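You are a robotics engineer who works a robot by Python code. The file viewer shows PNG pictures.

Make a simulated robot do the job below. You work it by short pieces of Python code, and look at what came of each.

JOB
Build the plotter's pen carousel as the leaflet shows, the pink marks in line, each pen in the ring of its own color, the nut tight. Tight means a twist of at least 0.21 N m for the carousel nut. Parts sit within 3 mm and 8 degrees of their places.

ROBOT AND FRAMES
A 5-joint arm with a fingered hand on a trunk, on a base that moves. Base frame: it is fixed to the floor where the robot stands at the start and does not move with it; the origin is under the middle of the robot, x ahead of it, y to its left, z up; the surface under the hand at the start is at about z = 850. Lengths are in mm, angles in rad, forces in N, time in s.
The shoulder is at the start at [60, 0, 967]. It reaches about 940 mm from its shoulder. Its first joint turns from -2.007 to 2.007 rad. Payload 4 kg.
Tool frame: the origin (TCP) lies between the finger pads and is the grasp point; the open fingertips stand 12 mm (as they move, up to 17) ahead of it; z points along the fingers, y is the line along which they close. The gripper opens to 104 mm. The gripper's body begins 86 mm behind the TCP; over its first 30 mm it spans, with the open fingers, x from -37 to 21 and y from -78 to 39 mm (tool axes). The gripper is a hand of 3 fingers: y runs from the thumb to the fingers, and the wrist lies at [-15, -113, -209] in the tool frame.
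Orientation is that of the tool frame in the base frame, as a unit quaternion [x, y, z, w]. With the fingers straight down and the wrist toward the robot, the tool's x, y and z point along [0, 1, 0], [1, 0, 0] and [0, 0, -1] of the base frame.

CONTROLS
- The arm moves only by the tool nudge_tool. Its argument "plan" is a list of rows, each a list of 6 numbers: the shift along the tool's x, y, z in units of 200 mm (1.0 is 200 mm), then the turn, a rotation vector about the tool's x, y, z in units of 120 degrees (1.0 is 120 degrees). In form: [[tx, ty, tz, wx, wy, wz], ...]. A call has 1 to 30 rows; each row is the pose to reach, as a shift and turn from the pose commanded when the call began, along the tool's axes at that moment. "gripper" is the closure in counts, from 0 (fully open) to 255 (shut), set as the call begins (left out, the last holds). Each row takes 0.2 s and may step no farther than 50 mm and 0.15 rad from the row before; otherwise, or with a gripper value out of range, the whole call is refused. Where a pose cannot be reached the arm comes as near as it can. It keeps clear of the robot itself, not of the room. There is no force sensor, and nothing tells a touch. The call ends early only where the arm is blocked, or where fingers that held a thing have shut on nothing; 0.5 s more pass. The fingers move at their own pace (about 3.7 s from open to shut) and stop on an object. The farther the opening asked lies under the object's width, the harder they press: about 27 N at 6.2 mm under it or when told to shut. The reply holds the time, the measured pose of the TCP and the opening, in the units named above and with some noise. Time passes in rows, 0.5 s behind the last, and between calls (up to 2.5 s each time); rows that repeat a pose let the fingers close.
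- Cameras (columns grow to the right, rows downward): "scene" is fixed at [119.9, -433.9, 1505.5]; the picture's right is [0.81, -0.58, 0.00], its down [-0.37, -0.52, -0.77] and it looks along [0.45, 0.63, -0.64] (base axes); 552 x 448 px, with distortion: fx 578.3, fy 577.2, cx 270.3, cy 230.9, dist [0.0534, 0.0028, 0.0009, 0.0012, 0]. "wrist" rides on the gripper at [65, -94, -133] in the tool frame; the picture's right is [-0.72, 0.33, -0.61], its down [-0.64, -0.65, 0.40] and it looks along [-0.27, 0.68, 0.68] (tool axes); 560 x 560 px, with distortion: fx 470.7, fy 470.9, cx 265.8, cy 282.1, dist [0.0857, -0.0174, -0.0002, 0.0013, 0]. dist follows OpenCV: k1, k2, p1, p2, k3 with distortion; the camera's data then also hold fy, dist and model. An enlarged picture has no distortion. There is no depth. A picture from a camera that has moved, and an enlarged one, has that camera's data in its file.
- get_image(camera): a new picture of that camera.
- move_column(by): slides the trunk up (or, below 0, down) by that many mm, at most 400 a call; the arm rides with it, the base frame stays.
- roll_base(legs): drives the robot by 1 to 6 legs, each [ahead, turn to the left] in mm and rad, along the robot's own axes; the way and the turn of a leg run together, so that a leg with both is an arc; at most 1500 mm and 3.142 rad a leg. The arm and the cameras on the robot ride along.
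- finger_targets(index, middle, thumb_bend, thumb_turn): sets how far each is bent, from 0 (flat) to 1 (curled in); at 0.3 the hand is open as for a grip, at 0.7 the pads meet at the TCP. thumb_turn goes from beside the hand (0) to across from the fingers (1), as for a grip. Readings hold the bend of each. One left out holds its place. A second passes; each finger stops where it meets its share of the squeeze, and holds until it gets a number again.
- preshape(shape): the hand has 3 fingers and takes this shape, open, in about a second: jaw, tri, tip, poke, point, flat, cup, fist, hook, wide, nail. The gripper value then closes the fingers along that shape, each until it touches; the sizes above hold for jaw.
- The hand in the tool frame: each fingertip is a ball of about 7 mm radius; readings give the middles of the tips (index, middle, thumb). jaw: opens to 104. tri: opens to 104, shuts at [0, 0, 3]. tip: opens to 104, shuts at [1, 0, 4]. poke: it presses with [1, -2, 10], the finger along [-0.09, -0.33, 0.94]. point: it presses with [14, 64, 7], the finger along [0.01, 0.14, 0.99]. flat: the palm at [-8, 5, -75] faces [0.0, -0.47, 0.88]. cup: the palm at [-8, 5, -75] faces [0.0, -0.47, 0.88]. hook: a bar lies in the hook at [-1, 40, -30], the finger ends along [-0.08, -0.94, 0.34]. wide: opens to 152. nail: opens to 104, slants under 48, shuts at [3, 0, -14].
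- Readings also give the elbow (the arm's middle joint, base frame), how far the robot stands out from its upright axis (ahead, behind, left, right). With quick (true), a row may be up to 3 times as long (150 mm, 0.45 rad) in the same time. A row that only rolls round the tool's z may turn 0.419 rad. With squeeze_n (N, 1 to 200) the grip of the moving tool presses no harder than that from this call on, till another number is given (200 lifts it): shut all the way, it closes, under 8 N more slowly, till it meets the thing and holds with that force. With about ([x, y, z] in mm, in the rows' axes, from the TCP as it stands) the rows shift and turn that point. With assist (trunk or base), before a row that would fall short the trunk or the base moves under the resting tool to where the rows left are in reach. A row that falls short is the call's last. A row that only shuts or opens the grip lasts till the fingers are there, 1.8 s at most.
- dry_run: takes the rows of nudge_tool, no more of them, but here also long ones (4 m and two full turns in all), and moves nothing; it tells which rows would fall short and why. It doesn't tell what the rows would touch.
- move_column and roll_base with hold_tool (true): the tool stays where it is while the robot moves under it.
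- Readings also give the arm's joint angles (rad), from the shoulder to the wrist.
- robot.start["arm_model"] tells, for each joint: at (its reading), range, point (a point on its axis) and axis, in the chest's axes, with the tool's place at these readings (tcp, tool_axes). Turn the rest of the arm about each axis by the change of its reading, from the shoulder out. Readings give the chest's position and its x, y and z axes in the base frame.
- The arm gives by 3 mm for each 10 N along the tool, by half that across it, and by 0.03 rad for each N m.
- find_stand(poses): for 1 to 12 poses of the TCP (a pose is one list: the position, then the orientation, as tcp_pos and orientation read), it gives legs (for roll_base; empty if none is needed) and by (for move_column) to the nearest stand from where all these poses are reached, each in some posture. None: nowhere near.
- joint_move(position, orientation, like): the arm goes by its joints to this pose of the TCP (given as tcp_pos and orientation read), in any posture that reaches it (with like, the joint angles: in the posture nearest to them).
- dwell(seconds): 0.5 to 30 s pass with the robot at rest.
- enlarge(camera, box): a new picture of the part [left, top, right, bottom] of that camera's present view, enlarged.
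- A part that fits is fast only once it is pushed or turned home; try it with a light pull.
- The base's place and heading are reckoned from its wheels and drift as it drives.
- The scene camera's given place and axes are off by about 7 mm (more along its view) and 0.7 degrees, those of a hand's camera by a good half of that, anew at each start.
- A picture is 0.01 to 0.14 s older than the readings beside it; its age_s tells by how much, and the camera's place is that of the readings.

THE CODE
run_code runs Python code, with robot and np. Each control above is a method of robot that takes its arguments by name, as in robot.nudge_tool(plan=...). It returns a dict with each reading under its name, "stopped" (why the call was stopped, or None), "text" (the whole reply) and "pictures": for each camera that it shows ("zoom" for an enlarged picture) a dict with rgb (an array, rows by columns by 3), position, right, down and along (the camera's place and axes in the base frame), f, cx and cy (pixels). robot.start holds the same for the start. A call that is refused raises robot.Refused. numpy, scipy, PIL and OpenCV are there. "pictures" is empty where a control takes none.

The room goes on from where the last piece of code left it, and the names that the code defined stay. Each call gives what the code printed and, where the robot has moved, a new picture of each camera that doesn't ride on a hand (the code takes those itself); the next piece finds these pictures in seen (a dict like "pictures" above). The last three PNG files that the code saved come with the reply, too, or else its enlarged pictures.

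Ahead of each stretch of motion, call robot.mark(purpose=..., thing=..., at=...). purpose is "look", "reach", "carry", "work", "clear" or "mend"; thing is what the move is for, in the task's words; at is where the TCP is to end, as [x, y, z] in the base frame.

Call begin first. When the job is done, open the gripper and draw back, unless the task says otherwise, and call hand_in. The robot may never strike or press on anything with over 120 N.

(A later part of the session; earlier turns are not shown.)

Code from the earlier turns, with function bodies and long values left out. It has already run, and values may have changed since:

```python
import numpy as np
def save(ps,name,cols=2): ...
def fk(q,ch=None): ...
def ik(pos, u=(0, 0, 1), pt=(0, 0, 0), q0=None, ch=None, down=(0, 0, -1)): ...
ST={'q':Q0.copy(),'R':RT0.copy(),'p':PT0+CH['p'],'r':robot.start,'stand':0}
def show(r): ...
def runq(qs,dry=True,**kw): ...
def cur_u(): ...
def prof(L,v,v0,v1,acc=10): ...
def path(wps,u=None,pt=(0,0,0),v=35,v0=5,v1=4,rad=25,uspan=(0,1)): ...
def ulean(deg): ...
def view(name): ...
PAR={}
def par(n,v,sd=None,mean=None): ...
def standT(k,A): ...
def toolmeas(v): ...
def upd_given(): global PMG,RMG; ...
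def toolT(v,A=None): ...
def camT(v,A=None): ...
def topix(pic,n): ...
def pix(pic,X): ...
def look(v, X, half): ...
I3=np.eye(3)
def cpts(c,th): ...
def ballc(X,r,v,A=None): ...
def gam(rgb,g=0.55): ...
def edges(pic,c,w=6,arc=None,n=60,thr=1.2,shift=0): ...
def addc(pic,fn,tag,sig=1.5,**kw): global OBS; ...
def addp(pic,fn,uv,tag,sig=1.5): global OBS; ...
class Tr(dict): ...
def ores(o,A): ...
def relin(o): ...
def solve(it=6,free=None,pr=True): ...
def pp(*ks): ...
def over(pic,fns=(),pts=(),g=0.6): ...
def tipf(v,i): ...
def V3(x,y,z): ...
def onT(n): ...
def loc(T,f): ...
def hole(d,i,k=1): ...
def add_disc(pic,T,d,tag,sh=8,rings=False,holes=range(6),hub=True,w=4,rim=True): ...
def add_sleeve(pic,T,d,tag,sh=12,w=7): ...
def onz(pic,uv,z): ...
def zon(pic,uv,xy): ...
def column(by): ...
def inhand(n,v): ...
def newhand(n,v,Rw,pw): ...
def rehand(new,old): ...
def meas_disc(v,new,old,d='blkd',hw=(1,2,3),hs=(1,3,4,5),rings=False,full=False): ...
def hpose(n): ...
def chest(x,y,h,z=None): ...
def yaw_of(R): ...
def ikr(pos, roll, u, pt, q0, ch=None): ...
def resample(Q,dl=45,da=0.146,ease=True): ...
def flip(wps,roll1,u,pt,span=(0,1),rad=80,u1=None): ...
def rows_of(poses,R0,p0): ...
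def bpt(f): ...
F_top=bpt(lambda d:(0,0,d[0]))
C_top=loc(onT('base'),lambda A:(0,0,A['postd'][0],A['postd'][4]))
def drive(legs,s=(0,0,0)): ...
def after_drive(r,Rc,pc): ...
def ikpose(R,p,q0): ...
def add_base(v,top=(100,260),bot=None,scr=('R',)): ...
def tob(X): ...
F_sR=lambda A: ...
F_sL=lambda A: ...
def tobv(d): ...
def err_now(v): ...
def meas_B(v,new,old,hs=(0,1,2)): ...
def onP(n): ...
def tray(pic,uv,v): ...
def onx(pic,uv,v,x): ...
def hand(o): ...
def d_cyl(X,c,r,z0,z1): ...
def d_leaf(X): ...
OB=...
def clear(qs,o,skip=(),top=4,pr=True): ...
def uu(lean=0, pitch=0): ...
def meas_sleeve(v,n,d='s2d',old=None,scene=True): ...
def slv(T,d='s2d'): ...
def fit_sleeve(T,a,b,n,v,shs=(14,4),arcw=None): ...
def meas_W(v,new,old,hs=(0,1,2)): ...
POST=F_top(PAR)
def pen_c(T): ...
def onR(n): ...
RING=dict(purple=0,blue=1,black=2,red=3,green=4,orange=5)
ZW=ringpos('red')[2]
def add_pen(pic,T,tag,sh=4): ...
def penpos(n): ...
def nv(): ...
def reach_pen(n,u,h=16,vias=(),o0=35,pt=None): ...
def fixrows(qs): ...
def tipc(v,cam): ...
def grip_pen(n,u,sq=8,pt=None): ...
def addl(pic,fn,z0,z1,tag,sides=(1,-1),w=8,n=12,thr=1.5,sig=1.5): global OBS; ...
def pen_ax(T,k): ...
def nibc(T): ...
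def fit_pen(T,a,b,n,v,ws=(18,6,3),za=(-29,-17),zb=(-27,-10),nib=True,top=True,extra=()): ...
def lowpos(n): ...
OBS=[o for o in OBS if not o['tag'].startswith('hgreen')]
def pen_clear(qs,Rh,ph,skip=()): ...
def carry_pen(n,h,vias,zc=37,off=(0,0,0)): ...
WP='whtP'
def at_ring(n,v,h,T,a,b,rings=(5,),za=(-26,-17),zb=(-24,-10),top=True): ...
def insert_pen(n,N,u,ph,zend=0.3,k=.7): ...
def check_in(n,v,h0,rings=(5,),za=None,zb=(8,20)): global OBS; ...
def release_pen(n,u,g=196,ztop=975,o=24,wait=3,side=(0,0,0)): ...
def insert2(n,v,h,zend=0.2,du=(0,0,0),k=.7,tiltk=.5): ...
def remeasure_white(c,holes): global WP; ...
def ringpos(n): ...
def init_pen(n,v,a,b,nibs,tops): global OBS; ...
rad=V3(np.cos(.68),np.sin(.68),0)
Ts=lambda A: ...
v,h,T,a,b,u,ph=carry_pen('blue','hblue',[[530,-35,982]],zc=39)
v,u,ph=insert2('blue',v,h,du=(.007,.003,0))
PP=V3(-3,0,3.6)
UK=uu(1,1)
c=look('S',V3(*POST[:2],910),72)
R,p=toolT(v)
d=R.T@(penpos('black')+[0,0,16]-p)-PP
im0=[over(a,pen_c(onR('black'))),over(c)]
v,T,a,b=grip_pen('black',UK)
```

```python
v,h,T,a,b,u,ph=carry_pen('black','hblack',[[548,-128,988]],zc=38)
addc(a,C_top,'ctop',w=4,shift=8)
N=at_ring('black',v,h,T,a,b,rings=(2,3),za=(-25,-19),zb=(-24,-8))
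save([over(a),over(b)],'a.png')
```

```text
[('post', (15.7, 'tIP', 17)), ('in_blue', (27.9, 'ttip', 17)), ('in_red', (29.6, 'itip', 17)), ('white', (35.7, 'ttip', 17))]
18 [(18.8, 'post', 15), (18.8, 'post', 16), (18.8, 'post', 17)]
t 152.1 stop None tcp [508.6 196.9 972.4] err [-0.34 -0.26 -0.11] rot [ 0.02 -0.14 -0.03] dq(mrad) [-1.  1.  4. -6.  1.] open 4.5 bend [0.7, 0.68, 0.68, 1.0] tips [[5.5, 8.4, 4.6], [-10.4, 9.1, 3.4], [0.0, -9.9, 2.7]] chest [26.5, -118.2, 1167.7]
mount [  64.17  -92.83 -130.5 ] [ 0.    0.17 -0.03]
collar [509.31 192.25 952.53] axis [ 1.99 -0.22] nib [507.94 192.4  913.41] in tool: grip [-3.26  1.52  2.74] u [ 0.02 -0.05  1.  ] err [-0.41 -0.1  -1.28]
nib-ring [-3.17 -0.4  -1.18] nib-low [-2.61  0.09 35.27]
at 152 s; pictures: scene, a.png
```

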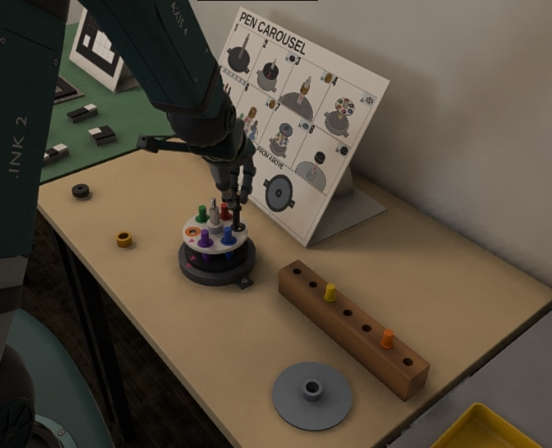

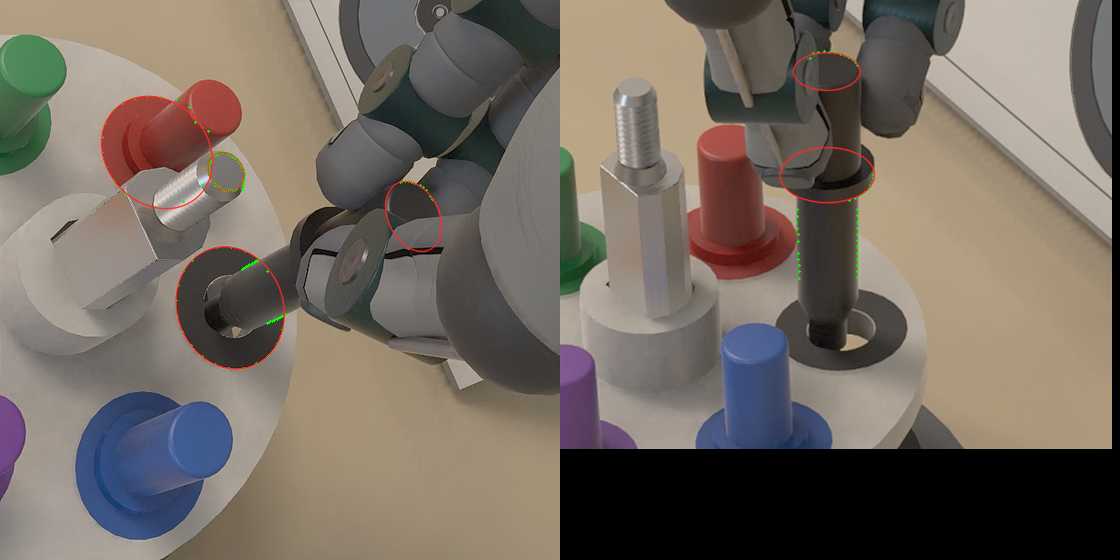

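```python
v,u,ph=insert2('black',v,h,du=(.003,0,0),zend=0)
a,b=check_in('black',v,h,rings=(1,))
save([over(a,pen_c(inhand(h,v))[:1]),over(b,pen_c(lambda A:(I3,ringpos('black'))))],'a.png')
```

```text
[('in_blue', (4.4, 'ttip', 9)), ('in_red', (6.4, 'iDIP', 9)), ('white', (8.2, 'ttip', 9)), ('post', (9.5, 'tIP', 9))]
t 154.3 stop None tcp [509.9 197.7 934.4] err [0.08 0.13 0.32] rot [-0.02  0.02  0.27] dq(mrad) [-1. -2. -0.  2. -2.] open 4.5 bend [0.7, 0.68, 0.68, 1.0] tips [[5.5, 8.4, 4.6], [-10.4, 9.1, 3.4], [0.0, -9.9, 2.7]] chest [26.4, -118.2, 1167.7]
mount [  65.26  -93.1  -131.95] [0.12 0.04 0.11]
collar-ring if unslipped [ 0.11 -0.08  1.11] [0.03 0.09 0.22]
at 154 s; pictures: scene, a.png
```

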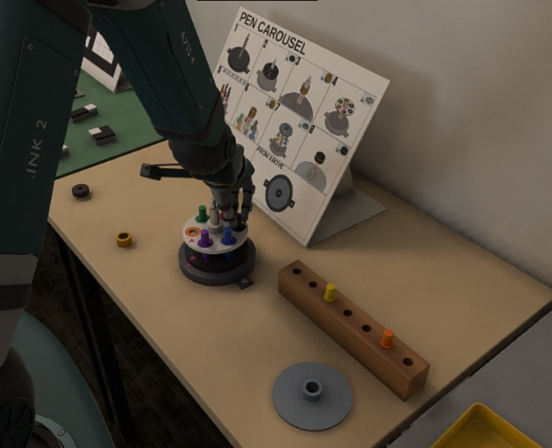

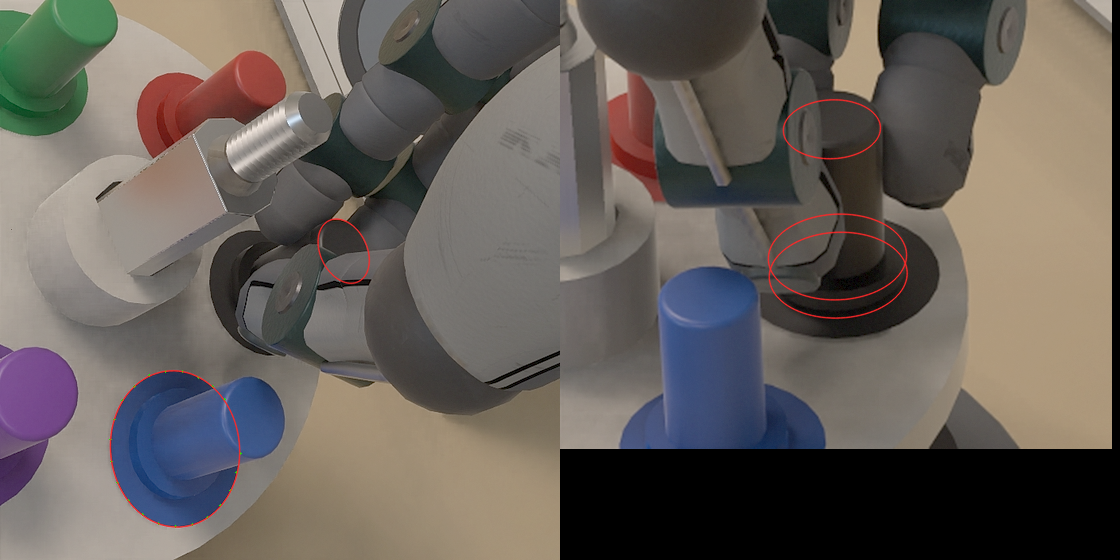

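```python
def release2(n,shift,g=217,rise=(6,18,36),side=(0,0,0),wait=1,dz=0):
    c=ST['p']+ST['R']@PP;u0=cur_u();qs=[ST['q']]*wait;shift=np.array(shift,float)
    for f in (.4,.8,1): qs.append(ik(c+shift*f+[0,0,dz],u0,PP,qs[-1]))
    for z in rise: qs.append(ik(c+shift+np.array(side)*z/rise[-1]+[0,0,z],u0,PP,qs[-1]))
    clear(qs,[3]*wait+[7,12]+[15]*(1+len(rise)),skip=['table'])
    robot.mark(purpose='clear',thing=n+' pen',at=[float(t) for t in fk(qs[-1])[1].round()])
    runq(qs,gripper=g)
    OB['in_'+n]=(lambda c:lambda X:np.minimum(d_cyl(X,c,6,850,ZW+23.3),d_cyl(X,c,9,850,ZW+3)))(ringpos(n))
release2('black',rad*1.8,rise=(7,20,38),side=(3,-2,0))
UO=uu(29,2)
v,w_,a,b=reach_pen('orange',UO,h=15.5,vias=[[520,140,975]])
c=look('S',V3(*POST[:2],910),72);remeasure_white(c,(0,1,5))
R,p=toolT(v);d=R.T@(penpos('orange')+[0,0,15.5]-p)-PP;assert abs(d[0])<1.5 and abs(d[1])<2.5
im0=[over(a,pen_c(onR('orange'))),over(c,[pen_c((lambda n:lambda A:(I3,ringpos(n)))(n))[0] for n in RING])]
v,T,a,b=grip_pen('orange',UO)
fit_pen(T,a,b,'horange',v,ws=(22,8,5,3),za=(-26,-6))
save(im0+[over(a),over(b)],'a.png')
Rh,ph=hpose('horange');u=-Rh[:,2]
for du in (0,-.04):
    q=ik(tob(ringpos('orange')),u+[du,0,0],ph,ST['q']);print(clear([q],5,pr=False,top=2),clear([q],15,pr=False,top=3))
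```

```text
[('in_blue', (1.9, 'ttip', 3)), ('in_red', (5.2, 'iDIP', 2)), ('white', (8.1, 'ttip', 3)), ('post', (9.3, 'tIP', 0))]
t 156.8 stop None tcp [514.5 196.2 972. ] err [ 0.26 -0.52 -0.08] rot [ 0.09 -0.03  0.11] dq(mrad) [-2.  1. -3.  1.  0.] open 15.6 bend [0.65, 0.63, 0.64, 1.0] tips [[5.6, 13.7, 3.7], [-10.6, 15.0, 3.4], [-0.4, -15.2, 3.5]] chest [26.3, -118.3, 1167.7]
[('pen_orange', (5.6, 'ttip', 12)), ('in_blue', (26.7, 'ttip', 0)), ('in_black', (27.0, 'itip', 0)), ('post', (31.2, 'ttip', 0))]
t 160.1 stop None tcp [ 545.6 -103.4  913.5] err [ 0.3   0.49 -0.42] rot [-0.15  0.17  0.16] dq(mrad) [-0. -0. -0.  3. -4.] open 25.5 bend [0.61, 0.61, 0.61, 1.0] tips [[5.9, 18.8, 4.0], [-10.9, 18.6, 2.8], [-0.3, -19.8, 3.2]] chest [26.4, -118.3, 1167.7]
mount [  65.03  -94.23 -132.8 ] [ 0.01 -0.02 -0.06]
pen in tool [-3.43 -0.19  3.73] err [-0.11  0.46 -0.09]
[-0.01  0.17 56.95] 182.9699924163098
t 161.9 stop None tcp [ 545.5 -103.3  913.7] err [ 0.2   0.59 -0.22] rot [-0.15  0.17  0.16] dq(mrad) [-2. -0.  2.  3. -2.] open 8.1 bend [0.69, 0.68, 0.67, 1.0] tips [[5.7, 10.1, 2.2], [-10.9, 11.0, 4.5], [0.4, -9.9, 2.2]] chest [26.3, -118.3, 1167.7]
t 163.5 stop None tcp [ 545.  -102.9  976.2] err [-0.3   0.99  0.28] rot [-0.2   0.19  0.35] dq(mrad) [-2. -3.  1.  7. -2.] open 8.9 bend [0.69, 0.68, 0.67, 1.0] tips [[5.7, 10.1, 2.2], [-11.2, 10.9, 3.1], [0.4, -9.9, 2.2]] chest [26.3, -118.3, 1167.7]
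mount [  64.5   -93.62 -131.66] [0.05 0.18 0.13]
collar [ 546.23 -110.33  960.47] axis [-3.04  5.7 ] nib [ 548.31 -114.22  921.58] in tool: grip [-3.33  1.81  0.83] u [ 0.38 -0.04  0.92] err [-0.55  0.03 -0.49]
[('in_green', (1.4, 'mDIP', 0)), ('white', (2.8, 'itip', 0))] [('in_green', (0.4, 'mDIP', 0)), ('white', (3.2, 'itip', 0)), ('in_purple', (8.4, 'tIP', 0))]
[('in_green', (0.0, 'mDIP', 0)), ('white', (3.1, 'itip', 0))] [('in_green', (-1.6, 'mDIP', 0)), ('white', (3.5, 'itip', 0)), ('in_purple', (8.5, 'tIP', 0))]
at 164 s; pictures: scene, a.png
```

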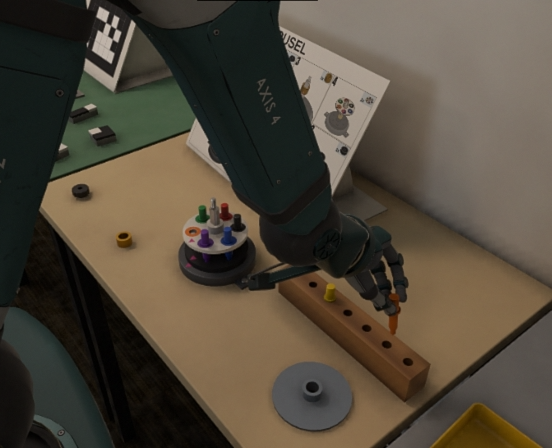

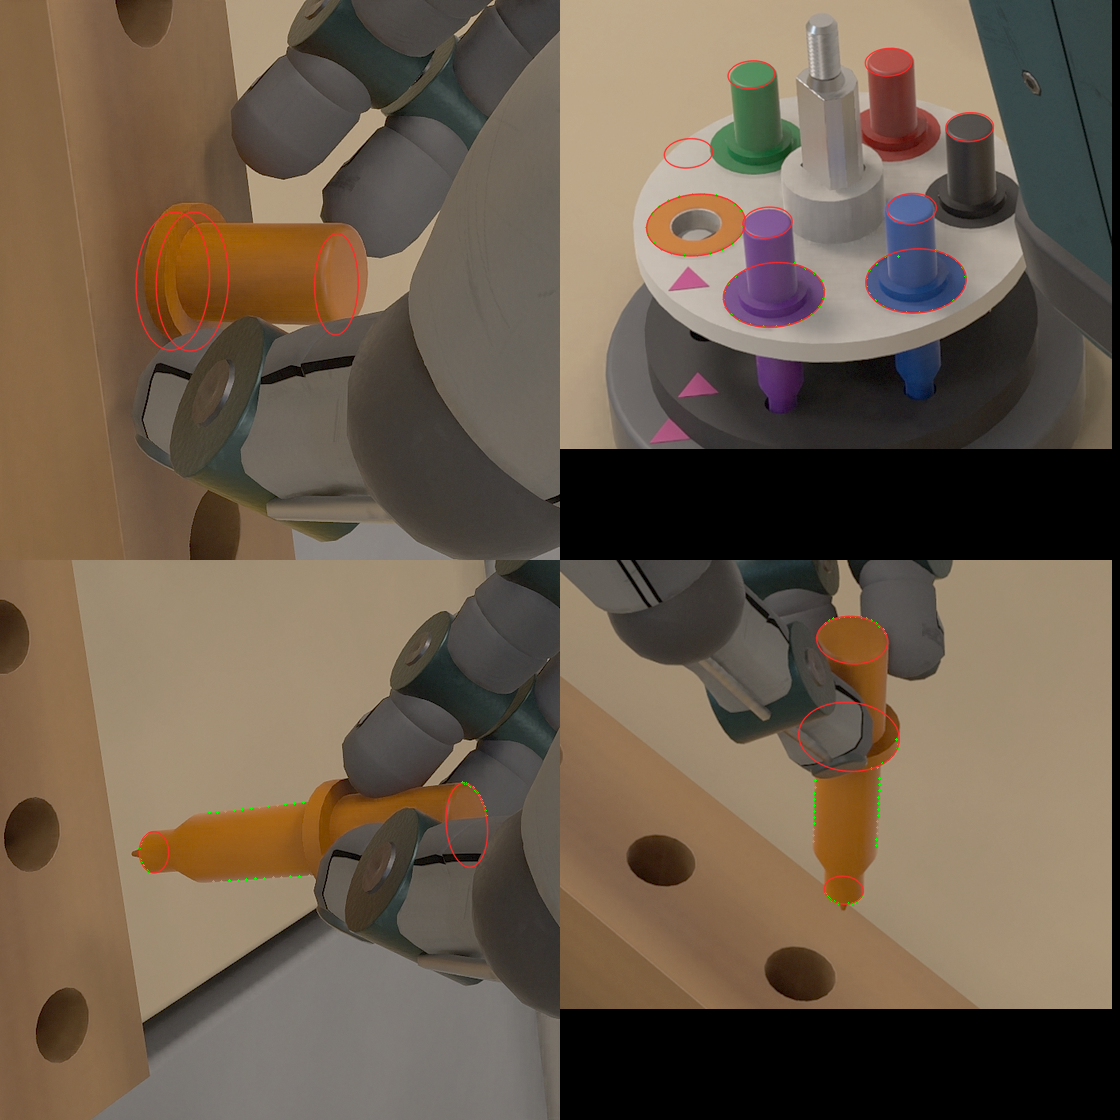

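```python
v,h,T,a,b,u,ph=carry_pen('orange','horange',[[520,-70,982],[425,185,990]],zc=41,off=(-1,0,0))
N=at_ring('orange',v,h,T,a,b,rings=(0,5),za=(-24,-6),zb=(-22,-9))
save([over(a),over(b)],'a.png')
Rh,ph=hpose(h);u=-Rh[:,2]
for z in (0,2):
    q=ik(tob(ringpos('orange')+[0,0,z]),u,ph,ST['q']);print(clear([q],6,pr=False,top=2),clear([q],15,pr=False,top=3))
```

```text
[('post', (19.2, 'mtip', 17)), ('in_purple', (29.1, 'ttip', 17)), ('in_green', (32.9, 'mtip', 17)), ('white', (39.6, 'ttip', 17))]
18 [(13.4, 'in_purple', 10), (20.1, 'post', 15), (20.1, 'post', 16)]
t 167.3 stop None tcp [442.2 227.3 971.5] err [-1.51 -0.57  0.52] rot [-0.09 -0.08  0.07] dq(mrad) [-1. -3. -0.  2. -1.] open 7.5 bend [0.7, 0.69, 0.67, 1.0] tips [[5.8, 9.3, 2.9], [-11.3, 9.8, 2.8], [1.3, -9.8, 1.8]] chest [26.4, -118.2, 1167.7]
mount [  63.97  -93.51 -129.5 ] [-0.01  0.    0.03]
collar [446.27 225.3  955.98] axis [-0.53 -0.78] nib [446.64 225.84 916.84] in tool: grip [-3.72  2.02  1.38] u [ 0.38 -0.02  0.92] err [-0.27 -0.47  0.76]
nib-ring [-0.3   0.44  2.25] nib-low [ 0.01  0.19 38.7 ]
[('in_green', (1.8, 'mDIP', 0)), ('white', (3.1, 'itip', 0))] [('in_green', (1.0, 'mDIP', 0)), ('white', (3.4, 'itip', 0)), ('in_purple', (9.0, 'tIP', 0))]
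[('in_green', (2.5, 'mDIP', 0)), ('white', (5.1, 'itip', 0))] [('in_green', (1.9, 'mDIP', 0)), ('white', (5.4, 'itip', 0)), ('in_purple', (9.6, 'ttip', 0))]
at 167 s; pictures: scene, a.png
```

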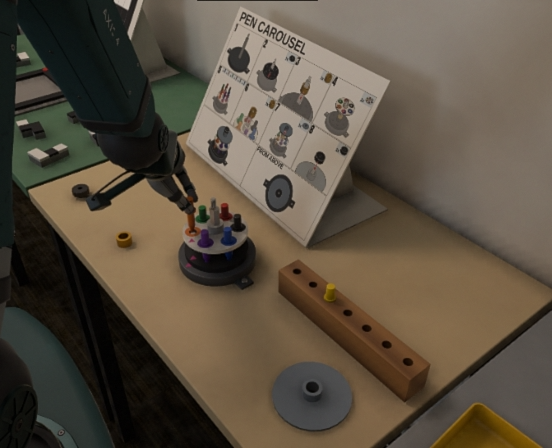

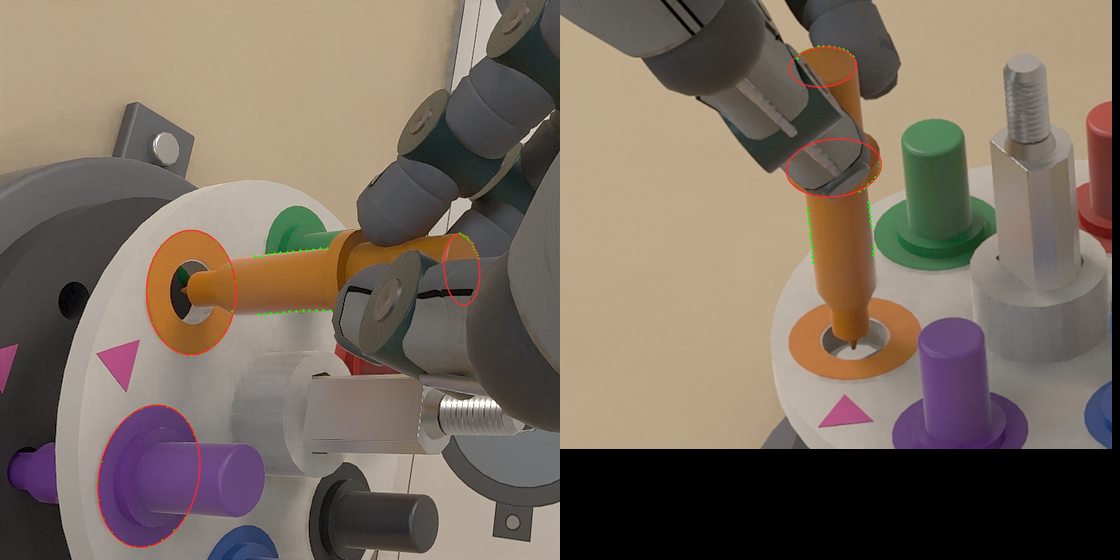

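```python
v,u,ph=insert2('orange',v,h,du=(0,0,0),zend=.5)
a,b=check_in('orange',v,h,rings=(0,))
save([over(a,pen_c(inhand(h,v))[:1]),over(b,pen_c(lambda A:(I3,ringpos('orange'))))],'a.png')
```

```text
[('in_green', (1.7, 'mDIP', 9)), ('white', (3.1, 'itip', 9)), ('in_purple', (10.8, 'tIP', 9)), ('post', (15.0, 'mtip', 3))]
t 169.6 stop None tcp [444.8 227.  931.4] err [ 0.42 -1.09  1.01] rot [ 0.07 -0.22  0.15] dq(mrad) [ 0. -2.  1. -1. -4.] open 6.4 bend [0.7, 0.69, 0.68, 1.0] tips [[5.8, 9.3, 2.9], [-11.3, 9.8, 2.8], [0.3, -10.1, 2.7]] chest [26.4, -118.2, 1167.7]
mount [  63.62  -94.22 -130.56] [0.14 0.06 0.02]
collar-ring if unslipped [0.79 0.1  0.5 ] [ 0.69 -0.34  0.51]
at 170 s; pictures: scene, a.png
```

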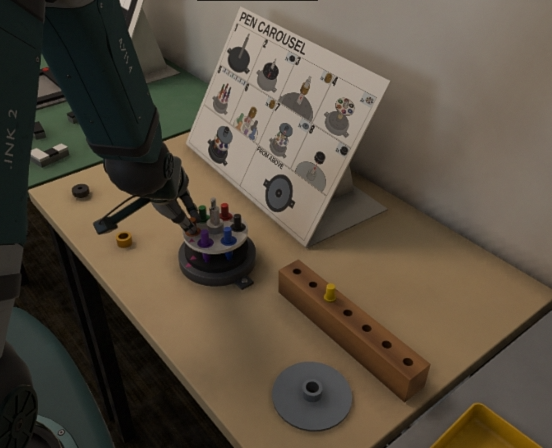

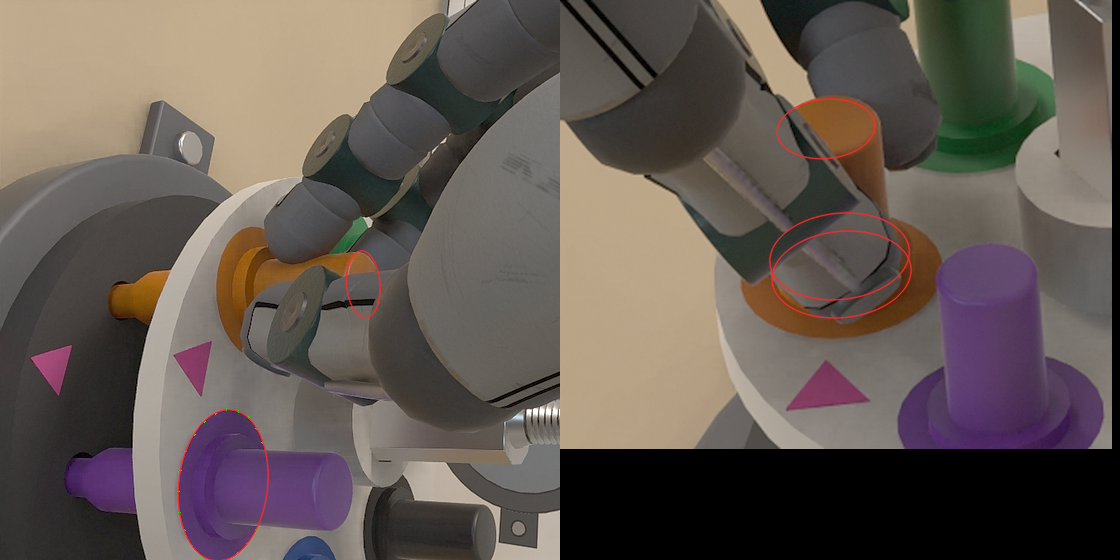

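```python
release2('orange',-ST['R'][:,1]*[1,1,0]*.8,g=214,rise=(7,20,36),side=(-2,0,0))
S1=V3(*PAR['s1'],850);GP=V3(-2,-.5,4)
qs=path([tob([425,245,972]),tob(S1+[0,0,75]),tob(S1+[0,0,26])],u=uu(),pt=GP,v=30,v0=12,v1=6,rad=35,uspan=(0.1,.85))
for z in (19,13,9.6): qs.append(ik(tob(S1+[0,0,z]),uu(),GP,qs[-1]))
qs=fixrows(qs);L=clear(qs,np.clip(16+6*np.arange(len(qs)),0,37),skip=['table']);assert L[0][1][0]>4
robot.mark(purpose='reach',thing='second sleeve',at=[float(t) for t in fk(qs[-1])[1].round()])
runq(qs,gripper=165);v,w_=nv();a=look(v,S1+[0,0,10],35);b=look('S',S1+[0,0,10],45)
addc(a,loc(onT('s1'),lambda A:(0,0,16,8.68)),'s1i',w=5,shift=15);solve(it=3,free=['d_'+v],pr=False)
R,p=toolT(v);print(R.T@(S1+[0,0,9.6]-p),err_now(v))
c=look('S',V3(*POST[:2],910),72)
save([over(w_),over(a,slv(onT('s1'))),over(b,slv(onT('s1'))),over(c,[pen_c((lambda n:lambda A:(I3,ringpos(n)))(n))[0] for n in RING])],'a.png')
```

```text
[('in_green', (0.8, 'mDIP', 3)), ('white', (3.1, 'itip', 0)), ('in_purple', (8.9, 'tIP', 3)), ('post', (14.6, 'mtip', 0))]
t 172.1 stop None tcp [442.5 228.1 966.8] err [0.38 0.77 0.41] rot [ 0.05 -0.22  0.14] dq(mrad) [ 0.  0.  1. -3. -2.] open 18.4 bend [0.64, 0.64, 0.63, 1.0] tips [[6.4, 15.2, 2.6], [-10.6, 15.0, 3.1], [0.7, -16.0, 2.7]] chest [26.5, -118.1, 1167.7]
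[('in_orange', (25.8, 'ttip', 0)), ('in_green', (35.2, 'mtip', 0)), ('in_purple', (37.4, 'ttip', 0)), ('post', (38.1, 'mtip', 0))]
t 174.7 stop None tcp [372.5 343.7 863.5] err [ 0.45  0.58 -0.1 ] rot [ 0.   -0.    0.16] dq(mrad) [-3. -0. -2.  2. -0.] open 37.9 bend [0.56, 0.56, 0.56, 1.0] tips [[5.7, 24.7, 2.7], [-10.8, 26.4, 3.1], [0.1, -25.7, 3.3]] chest [26.4, -118.1, 1167.7]
mount [  64.87  -94.22 -132.4 ] [0.03 0.06 0.05]
[-3.19 -1.63  3.95] [-0.38  1.59 -0.05]
at 175 s; pictures: scene, a.png
```

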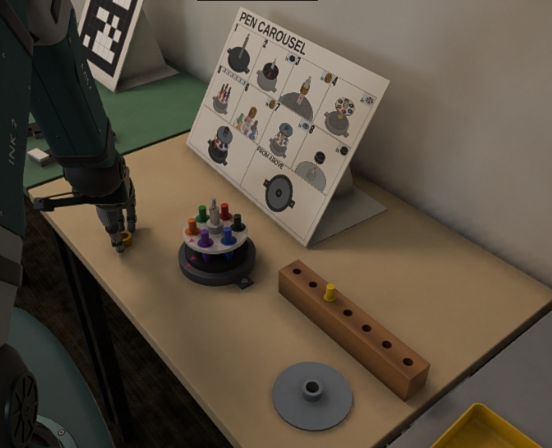

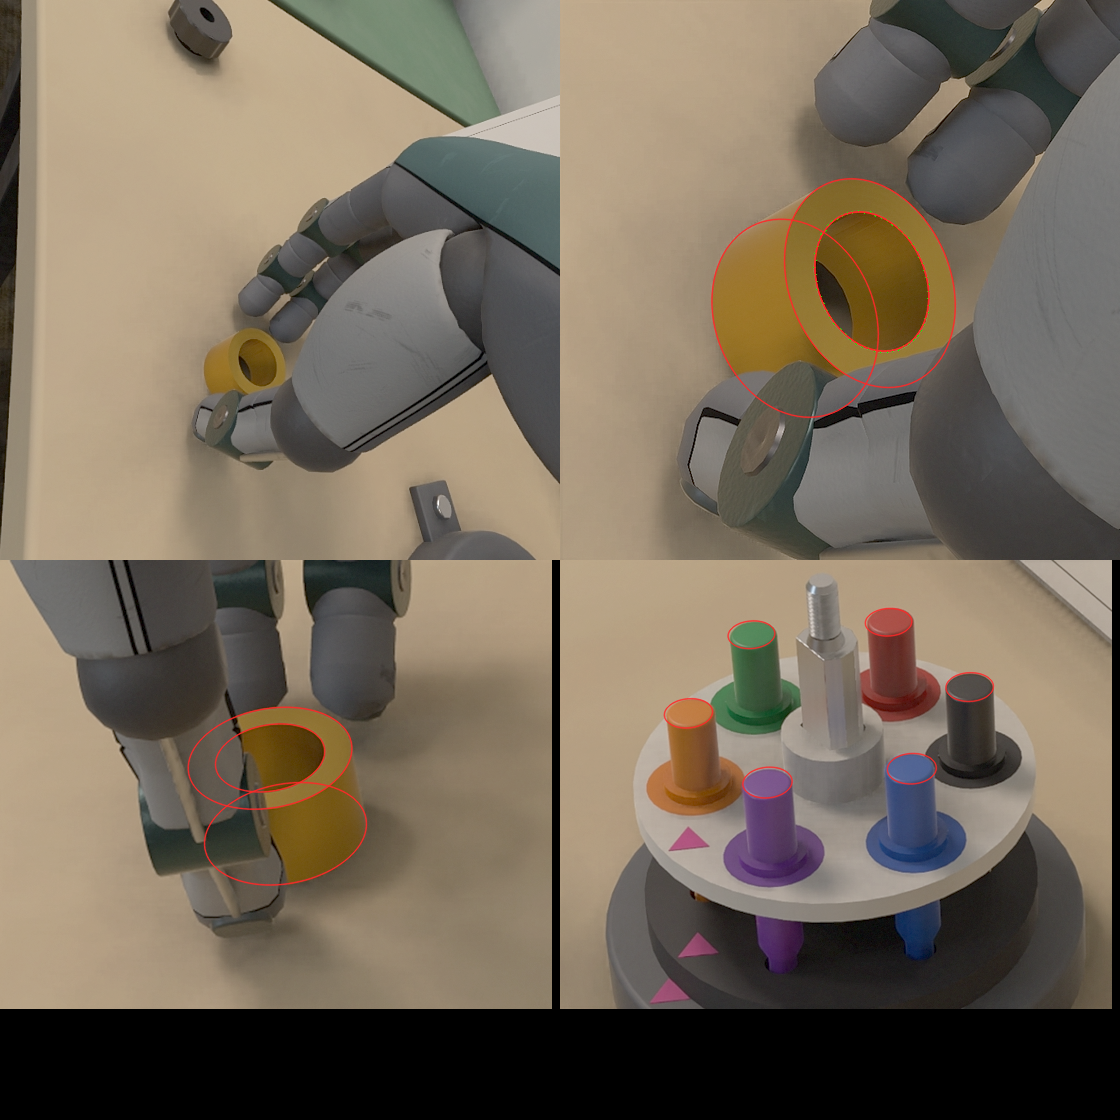

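```python
nutw=look(v,[366,519,858],25);nuts=look('S',[366,519,858],25)
q=ik(ST['p']+ST['R']@(GP+[-.9,-.5,0]),uu(),GP,ST['q'])
r=runq([q]*4,gripper=255,squeeze_n=14)
if r['opening']>23: r=runq([ST['q']]*2)
assert 14<r['opening']<23.5
robot.mark(purpose='carry',thing='second sleeve',at=[481,212,947])
c0=ST['p']+ST['R']@GP
r=runq(path([c0+[0,0,25]],u=uu(),pt=GP,v=9,v0=2,v1=9))
v,w_=nv();R,p=toolT(v);newhand('hsB',v,I3,V3(*(p+R@V3(-2.5,-1,0))[:2],875));T=inhand('hsB',v)
a=look(v,T(PAR)[1]+[0,0,8],30);b=look('S',T(PAR)[1]+[0,0,8],35)
def fit_sleeve2(T,a,b,n,v,shs=(10,4),arcs_=dict(o=(20,170),i=(20,170),b=(25,80))):
    fo,fi,fb=slv(T)
    for sh in shs:
        for pic,arcs in((a,dict(o=(-75,-20),i=(-200,-20),b=(-80,-15))),(b,arcs_)):
            for k,f in zip('oib',(fo,fi,fb)): addc(pic,f,n+k,w=sh+3,arc=arcs[k],n=30,thr=.8)
        solve(it=4,free=[n,'d_'+v],pr=False)
    R,p=T(PAR);Rh,ph=hpose(n);print('part',p,'axis',np.degrees(R[:2,2]),'ph',ph,'u',-Rh[:,2],'err',err_now(v))
fit_sleeve2(T,a,b,'hsB',v)
save([over(a),over(b),over(nutw,g=.45),over(nuts,g=.45)],'a.png')
```

```text
t 176.0 stop None tcp [373. 344. 862.] err [ 0.46  1.79 -1.6 ] rot [-0.14 -0.08  0.26] dq(mrad) [-2.  0. -4.  3. -2.] open 21.3 bend [0.62, 0.62, 0.61, 1.0] tips [[5.5, 16.9, 3.5], [-11.3, 17.0, 4.3], [-1.0, -20.3, 2.5]] chest [26.4, -118.2, 1167.7]
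t 177.3 stop None tcp [372.4 344.1 888.5] err [-0.14  1.89 -0.1 ] rot [-0.14 -0.08  0.26] dq(mrad) [-2. -1.  0.  1. -3.] open 16.4 bend [0.66, 0.63, 0.63, 1.0] tips [[5.4, 12.0, 4.1], [-11.5, 16.0, 4.0], [0.4, -16.7, 3.3]] chest [26.5, -118.1, 1167.7]
mount [  62.89  -95.83 -132.53] [-0.02  0.05  0.06]
part [372.08 334.38 877.17] axis [ 0.56 -0.38] ph [-1.28 -4.15 10.93] u [0.01 0.   1.  ] err [ 2.12 -0.95 -0.5 ]
at 177 s; pictures: scene, a.png
```

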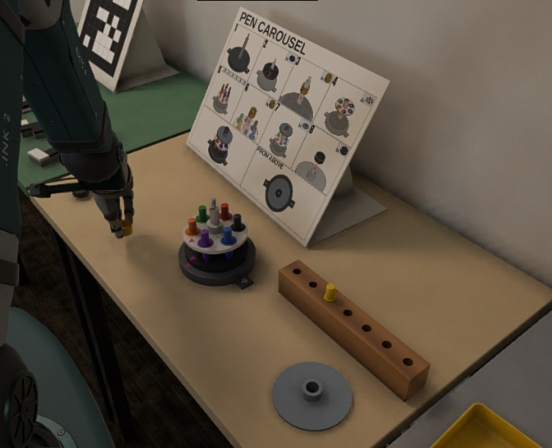

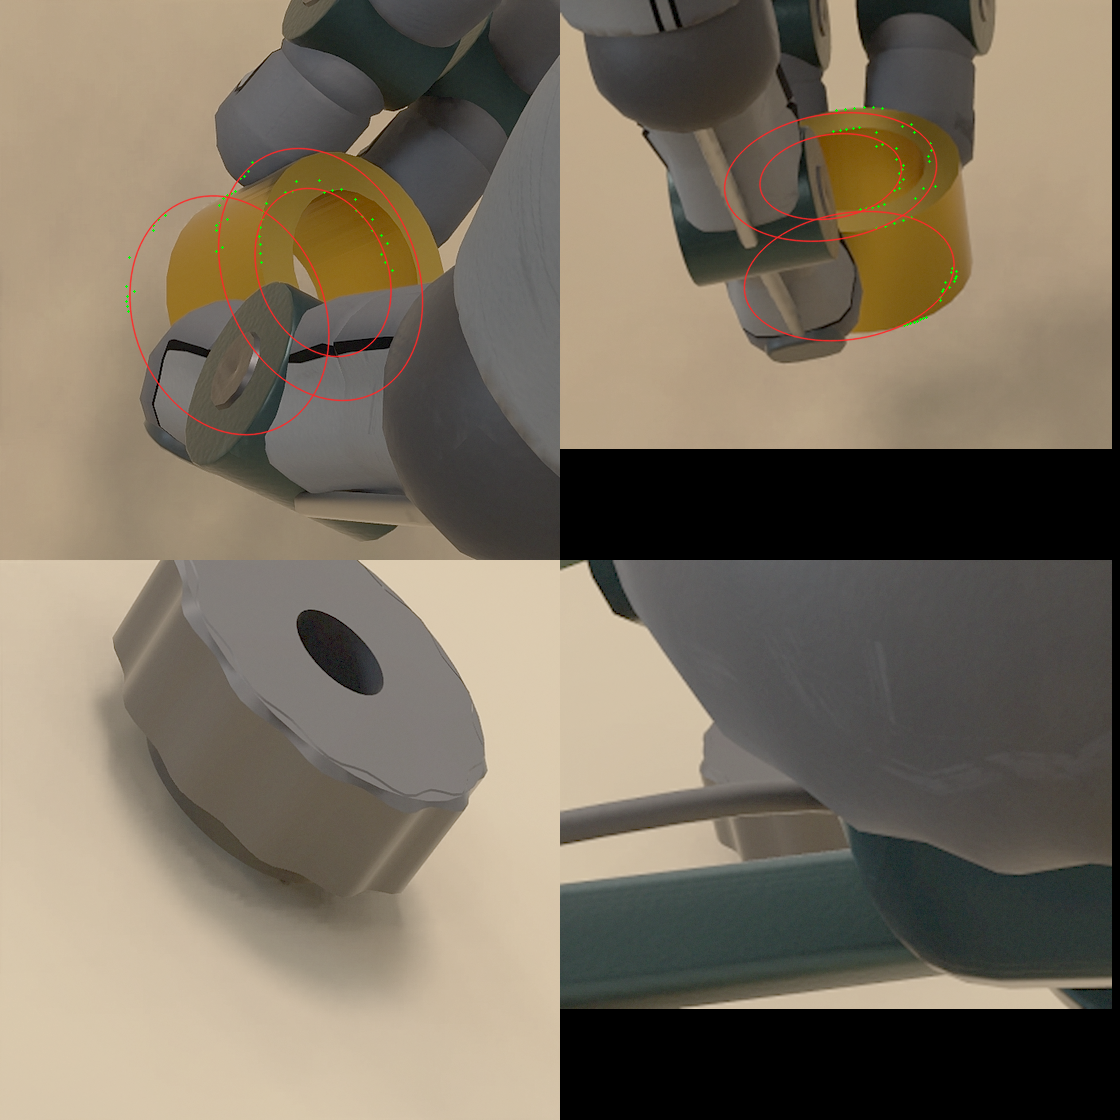

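```python
OBS=[o for o in OBS if not o['tag'].startswith('hsB')];PAR['d_'+v]*=0;a.pop('marks');b.pop('marks')
par('hsB',[0,0,0,-5.7,-1.5,12.7],[.05]*3+[6]*3);fit_sleeve2(T,a,b,'hsB',v,shs=(8,4,2))
ims=[over(a),over(b)]
Rh,ph=hpose('hsB');u=-Rh[:,2];assert abs(ph[0]+5.7)<2 and u[2]>.996
POST=F_top(PAR)
qs=path([tob([385,325,955]),tob([440,250,1000]),tob(POST+[0,0,24]),tob(POST+[0,0,6])],u=u,pt=ph,v=32,v0=10,v1=5,rad=40,uspan=(0.1,.8))
for z in (1,-4,-7): qs.append(ik(tob(POST+[0,0,z]),u,ph,qs[-1]))
L=clear(qs,17,skip=['table']);assert L[0][1][0]>3
runq(fixrows(qs));v,w_=nv();rehand('hsC','hsB');T=inhand('hsC',v)
a=look(v,T(PAR)[1]+[0,0,8],30);b=look('S',T(PAR)[1]+[0,0,8],35);c=look(v,V3(*POST[:2],915),65)
add_disc(c,onP(WP),'whtd',WP,8,holes=(0,4,5),hub=False,rim=False,rings=True);solve(it=3,free=['d_'+v],pr=False)
fit_sleeve2(T,a,b,'hsC',v,shs=(8,3),arcs_=dict(o=(0,170),i=(0,170),b=(0,80)));print(T(PAR)[1]-POST)
save(ims+[over(a),over(b),over(c)],'a.png',3)
```

```text
part [375.35 336.76 874.97] axis [ 3.01 -0.16] ph [-5.41  0.06 13.4 ] u [ 0.05 -0.03  1.  ] err [-0.38  0.17 -0.25]
[('post', (5.0, 'mtip', 12)), ('in_purple', (35.1, 'ttip', 12)), ('in_green', (35.2, 'itip', 12)), ('in_red', (36.7, 'mtip', 12))]
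t 180.2 stop None tcp [476.4 217.4 981. ] err [ 0.03  1.36 -0.88] rot [ 0.15 -0.09  0.24] dq(mrad) [-3. -0. -0. -1.  3.] open 16.7 bend [0.66, 0.63, 0.63, 1.0] tips [[6.9, 11.2, 3.9], [-11.5, 16.0, 4.0], [0.4, -16.7, 3.3]] chest [26.5, -118.2, 1167.7]
mount [  65.16  -93.92 -133.63] [0.09 0.08 0.3 ]
part [478.74 209.85 969.05] axis [-0.21 -0.26] ph [-5.53  0.29 13.21] u [ 0.05 -0.02  1.  ] err [-0.51  0.88  0.1 ]
[-0.25  0.98 -6.71]
at 180 s; pictures: scene, a.png
```

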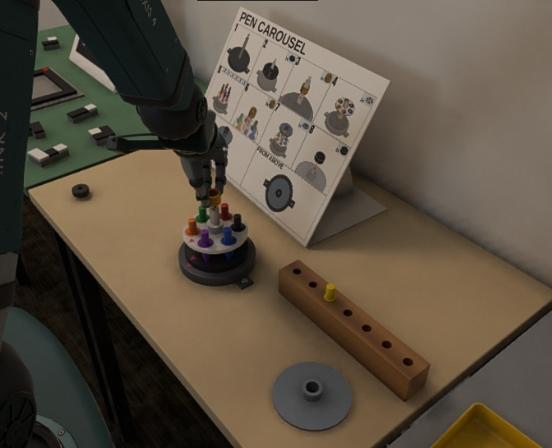

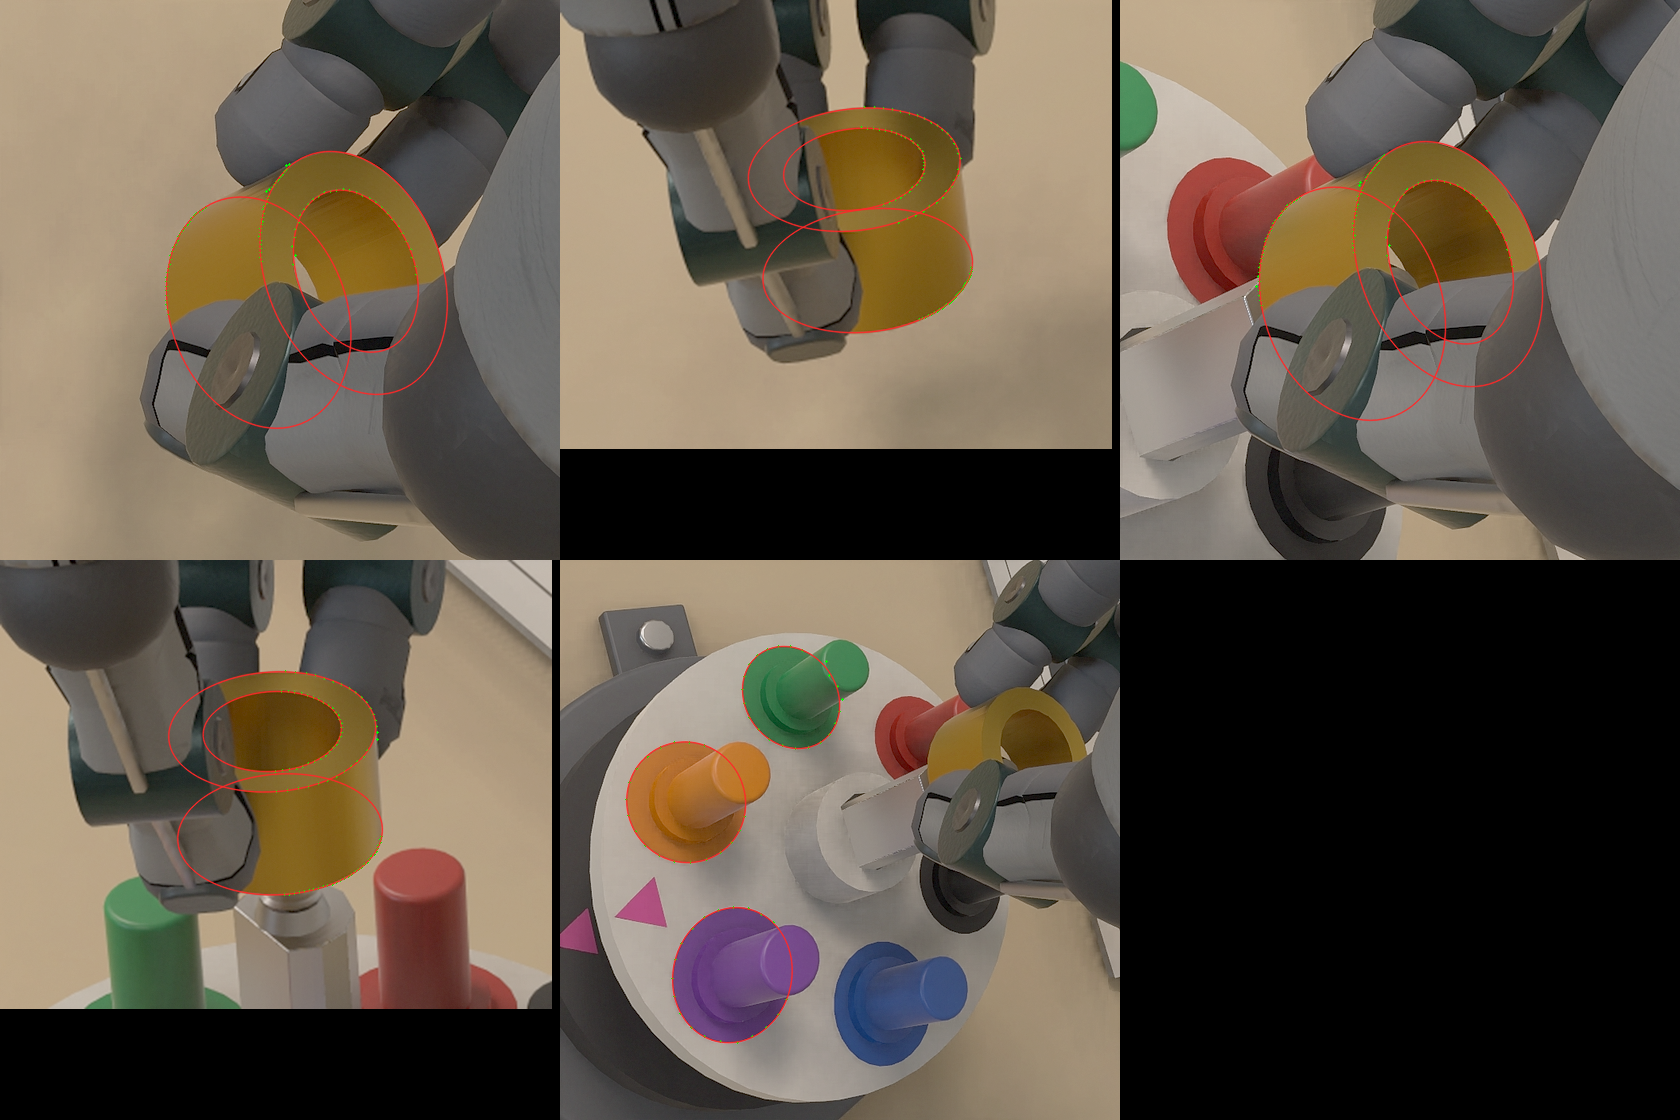

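```python
e=T(PAR)[1]-POST;cc=ST['p']+ST['R']@ph;c1=cc-.85*tobv([e[0]-.5,e[1],0])
r=runq(path([c1+[0,0,-4],c1+[0,0,-18]],u=u,pt=ph,v=3,v0=2,v1=2,rad=1))
v,w_=nv();rehand('hsD','hsC');T=inhand('hsD',v)
a=look(v,T(PAR)[1]+[0,0,8],30);b=look('S',T(PAR)[1]+[0,0,8],35)
fit_sleeve2(T,a,b,'hsD',v,shs=(8,3),arcs_=dict(o=(0,140),i=(0,120),b=(0,80)));print(T(PAR)[1]-POST)
for z in (929,932,935):
    q=ik(V3(c1[0],c1[1],z),u,ph,ST['q']);print(z,clear([q],17,pr=False,skip=['post'],top=2),clear([q],31,pr=False,skip=['post'],top=2))
save([over(a),over(b)],'a.png')
```

```text
t 182.1 stop None tcp [478.  216.5 962.7] err [ 0.98  1.28 -1.18] rot [-0.04 -0.26  0.09] dq(mrad) [-1.  1. -2. -1. -1.] open 16.4 bend [0.67, 0.63, 0.63, 1.0] tips [[5.8, 11.5, 2.6], [-12.0, 16.0, 3.7], [0.4, -16.7, 3.3]] chest [26.3, -118.3, 1167.7]
mount [  63.91  -94.42 -132.78] [ 0.01  0.26 -0.04]
part [481.12 208.82 950.66] axis [-0.18 -0.32] ph [-5.63  0.22 13.23] u [ 0.05 -0.02  1.  ] err [ 1.18  0.82 -0.29]
[  2.12  -0.06 -25.1 ]
929 [('in_red', (1.7, 'mtip', 0)), ('white', (3.4, 'ttip', 0))] [('in_red', (-1.6, 'mtip', 0)), ('in_purple', (-1.5, 'ttip', 0))]
932 [('in_red', (4.4, 'mtip', 0)), ('in_purple', (5.8, 'ttip', 0))] [('in_purple', (-0.4, 'ttip', 0)), ('in_red', (1.1, 'mtip', 0))]
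935 [('in_purple', (7.0, 'ttip', 0)), ('in_red', (7.2, 'mtip', 0))] [('in_purple', (1.5, 'ttip', 0)), ('in_red', (3.5, 'mtip', 0))]
at 182 s; pictures: scene, a.png
```

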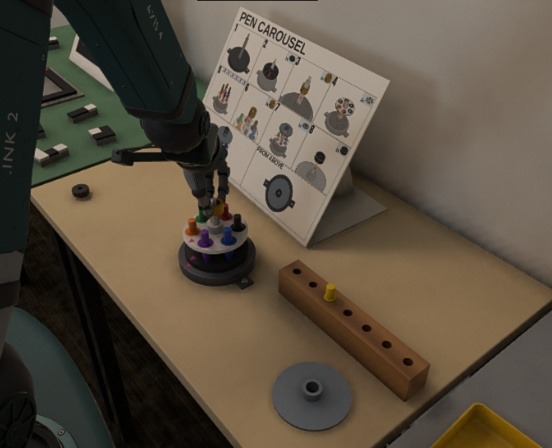

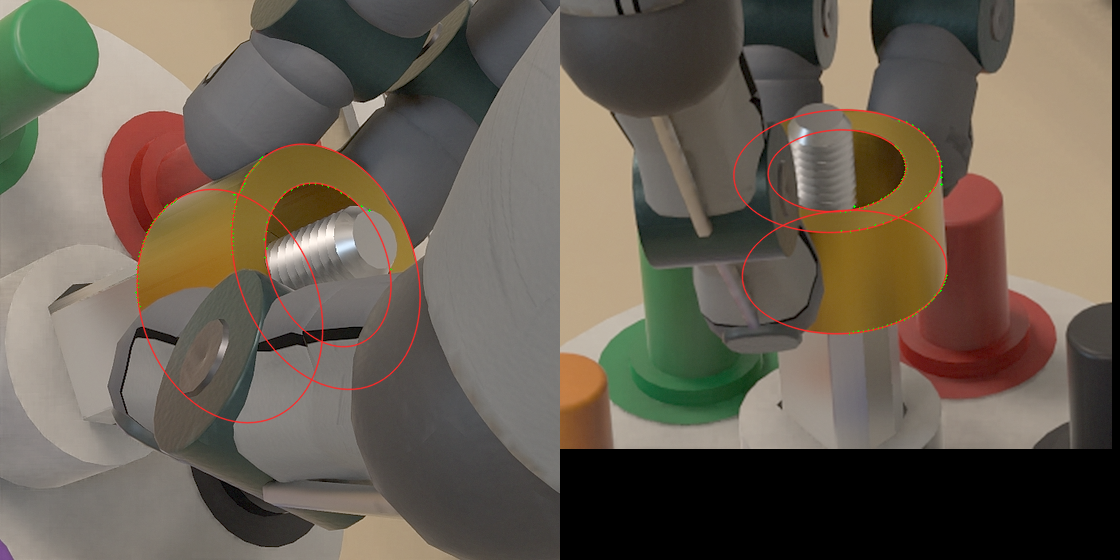

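```python
cc=ST['p']+ST['R']@ph;c1=cc+[-1.7,0,0]
r=runq(path([c1+[0,0,-4],[c1[0],c1[1],935]],u=u,pt=ph,v=5,v0=3,v1=2,rad=2))
robot.mark(purpose='clear',thing='second sleeve',at=[476,216,998])
r=runq([ST['q']]*4+path([[c1[0],c1[1],985]],u=u,pt=ph,v=22,v0=5,v1=15),gripper=180)
LD=V3(*PAR['lid'],850);GP=V3(-1.5,-.5,4)
qs=path([tob([475,150,998]),tob(LD+[0,0,70]),tob(LD+[0,0,30])],u=uu(),pt=GP,v=38,v0=14,v1=6,rad=40,uspan=(0.1,.85))
for z in (23,17,13): qs.append(ik(tob(LD+[0,0,z]),uu(),GP,qs[-1]))
qs=fixrows(qs);L=clear(qs,37,skip=['table']);assert L[0][1][0]>4
robot.mark(purpose='reach',thing='lid',at=[float(t) for t in fk(qs[-1])[1].round()])
runq(qs,gripper=165);v,w_=nv();a=look(v,LD+[0,0,10],35);b=look('S',LD+[0,0,10],60)
addc(a,loc(onT('lid'),lambda A:(0,0,A['lidd'][5],A['lidd'][1])),'lidi',w=5,shift=15);solve(it=3,free=['d_'+v],pr=False)
R,p=toolT(v);dl=R.T@(LD+[0,0,13]-p);print(dl,err_now(v))
c=look('S',V3(*POST[:2],925),60);par('s1P',[0,0,79,0],[2,2,.5,.01]);addc(c,slv(onP('s1P'))[0],'s1Po',shift=8,arc=(-130,130));addc(c,slv(onP('s1P'))[2],'s1Pb',shift=8,arc=(-80,80));solve(free=['s1P'],pr=False);pp('s1P')
save([over(a),over(b),over(c,[pen_c((lambda n:lambda A:(I3,ringpos(n)))(n))[0] for n in RING])],'a.png',3)
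```

```text
t 183.3 stop None tcp [474.5 215.5 947.3] err [-0.81  0.29 -0.82] rot [ 0.01 -0.15 -0.02] dq(mrad) [-1.  0.  1. -2.  1.] open 16.4 bend [0.66, 0.63, 0.64, 1.0] tips [[5.5, 12.1, 4.4], [-12.0, 16.0, 3.7], [0.4, -16.7, 3.3]] chest [26.4, -118.2, 1167.7]
t 185.9 stop None tcp [475.1 215.8 997.1] err [-0.21  0.59 -1.02] rot [ 0.01 -0.15 -0.02] dq(mrad) [-1.  3.  0. -4.  1.] open 31.0 bend [0.59, 0.58, 0.58, 1.0] tips [[5.7, 21.6, 4.6], [-11.0, 23.0, 4.5], [0.1, -22.3, 3.1]] chest [26.2, -118.4, 1167.7]
IK short [448.49 -33.17 937.48] [ 5.9   1.43 -0.35 -4.04 -1.23  0.03] [-0.25  0.29  2.57 -0.35 -0.01]
IK short [443.44 -66.23 926.73] [12.63  1.94 -1.2  -8.63 -1.87  0.13] [-0.17  0.33  2.57 -0.37 -0.01]
IK short [440.45 -85.8  908.99] [14.84  1.48 -2.45 -9.83 -1.58  0.17] [-0.11  0.4   2.57 -0.43 -0.01]
IK short [440.27 -86.95 890.1 ] [12.46  1.2  -3.06 -7.86 -1.22  0.11] [-0.11  0.47  2.57 -0.52 -0.  ]
IK short [440.27 -86.95 880.  ] [10.63  1.03 -3.08 -6.52 -1.    0.07] [-0.11  0.51  2.57 -0.56 -0.  ]
IK short [440.27 -86.95 873.  ] [ 9.18  0.89 -2.94 -5.51 -0.84  0.05] [-0.11  0.54  2.57 -0.59 -0.  ]
IK short [440.27 -86.95 867.  ] [ 7.82  0.76 -2.71 -4.6  -0.7   0.04] [-0.11  0.57  2.57 -0.62 -0.  ]
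IK short [440.27 -86.95 863.  ] [ 6.86  0.66 -2.5  -3.98 -0.6   0.03] [-0.11  0.58  2.57 -0.64 -0.  ]
[('rack', (5.5, 'mPIP', 11)), ('post', (14.7, 'itip', 0)), ('pen_yellow', (48.5, 'mDIP', 6)), ('in_blue', (49.4, 'itip', 2))]
t 188.0 stop None tcp [453.5 -17.9 944. ] err [ 5.91 66.85 79.51] rot [-0.31 -0.44 10.67] dq(mrad) [-178. -298.   -6.  298.  -10.] open 36.4 bend [0.56, 0.56, 0.57, 1.0] tips [[7.4, 25.1, 4.2], [-11.4, 25.4, 4.2], [0.1, -25.6, 2.4]] chest [26.5, -118.4, 1167.7]
mount [  64.86  -92.99 -132.19] [ 0.04  0.11 -0.02]
[-51.49 -24.11  66.07] [ 5.91 53.69 64.08]
s1P [0.5541, -0.8668, 78.4744, -0.0] +- [0.316, 0.569, 0.473, 0.01]
at 188 s; pictures: scene, a.png
```

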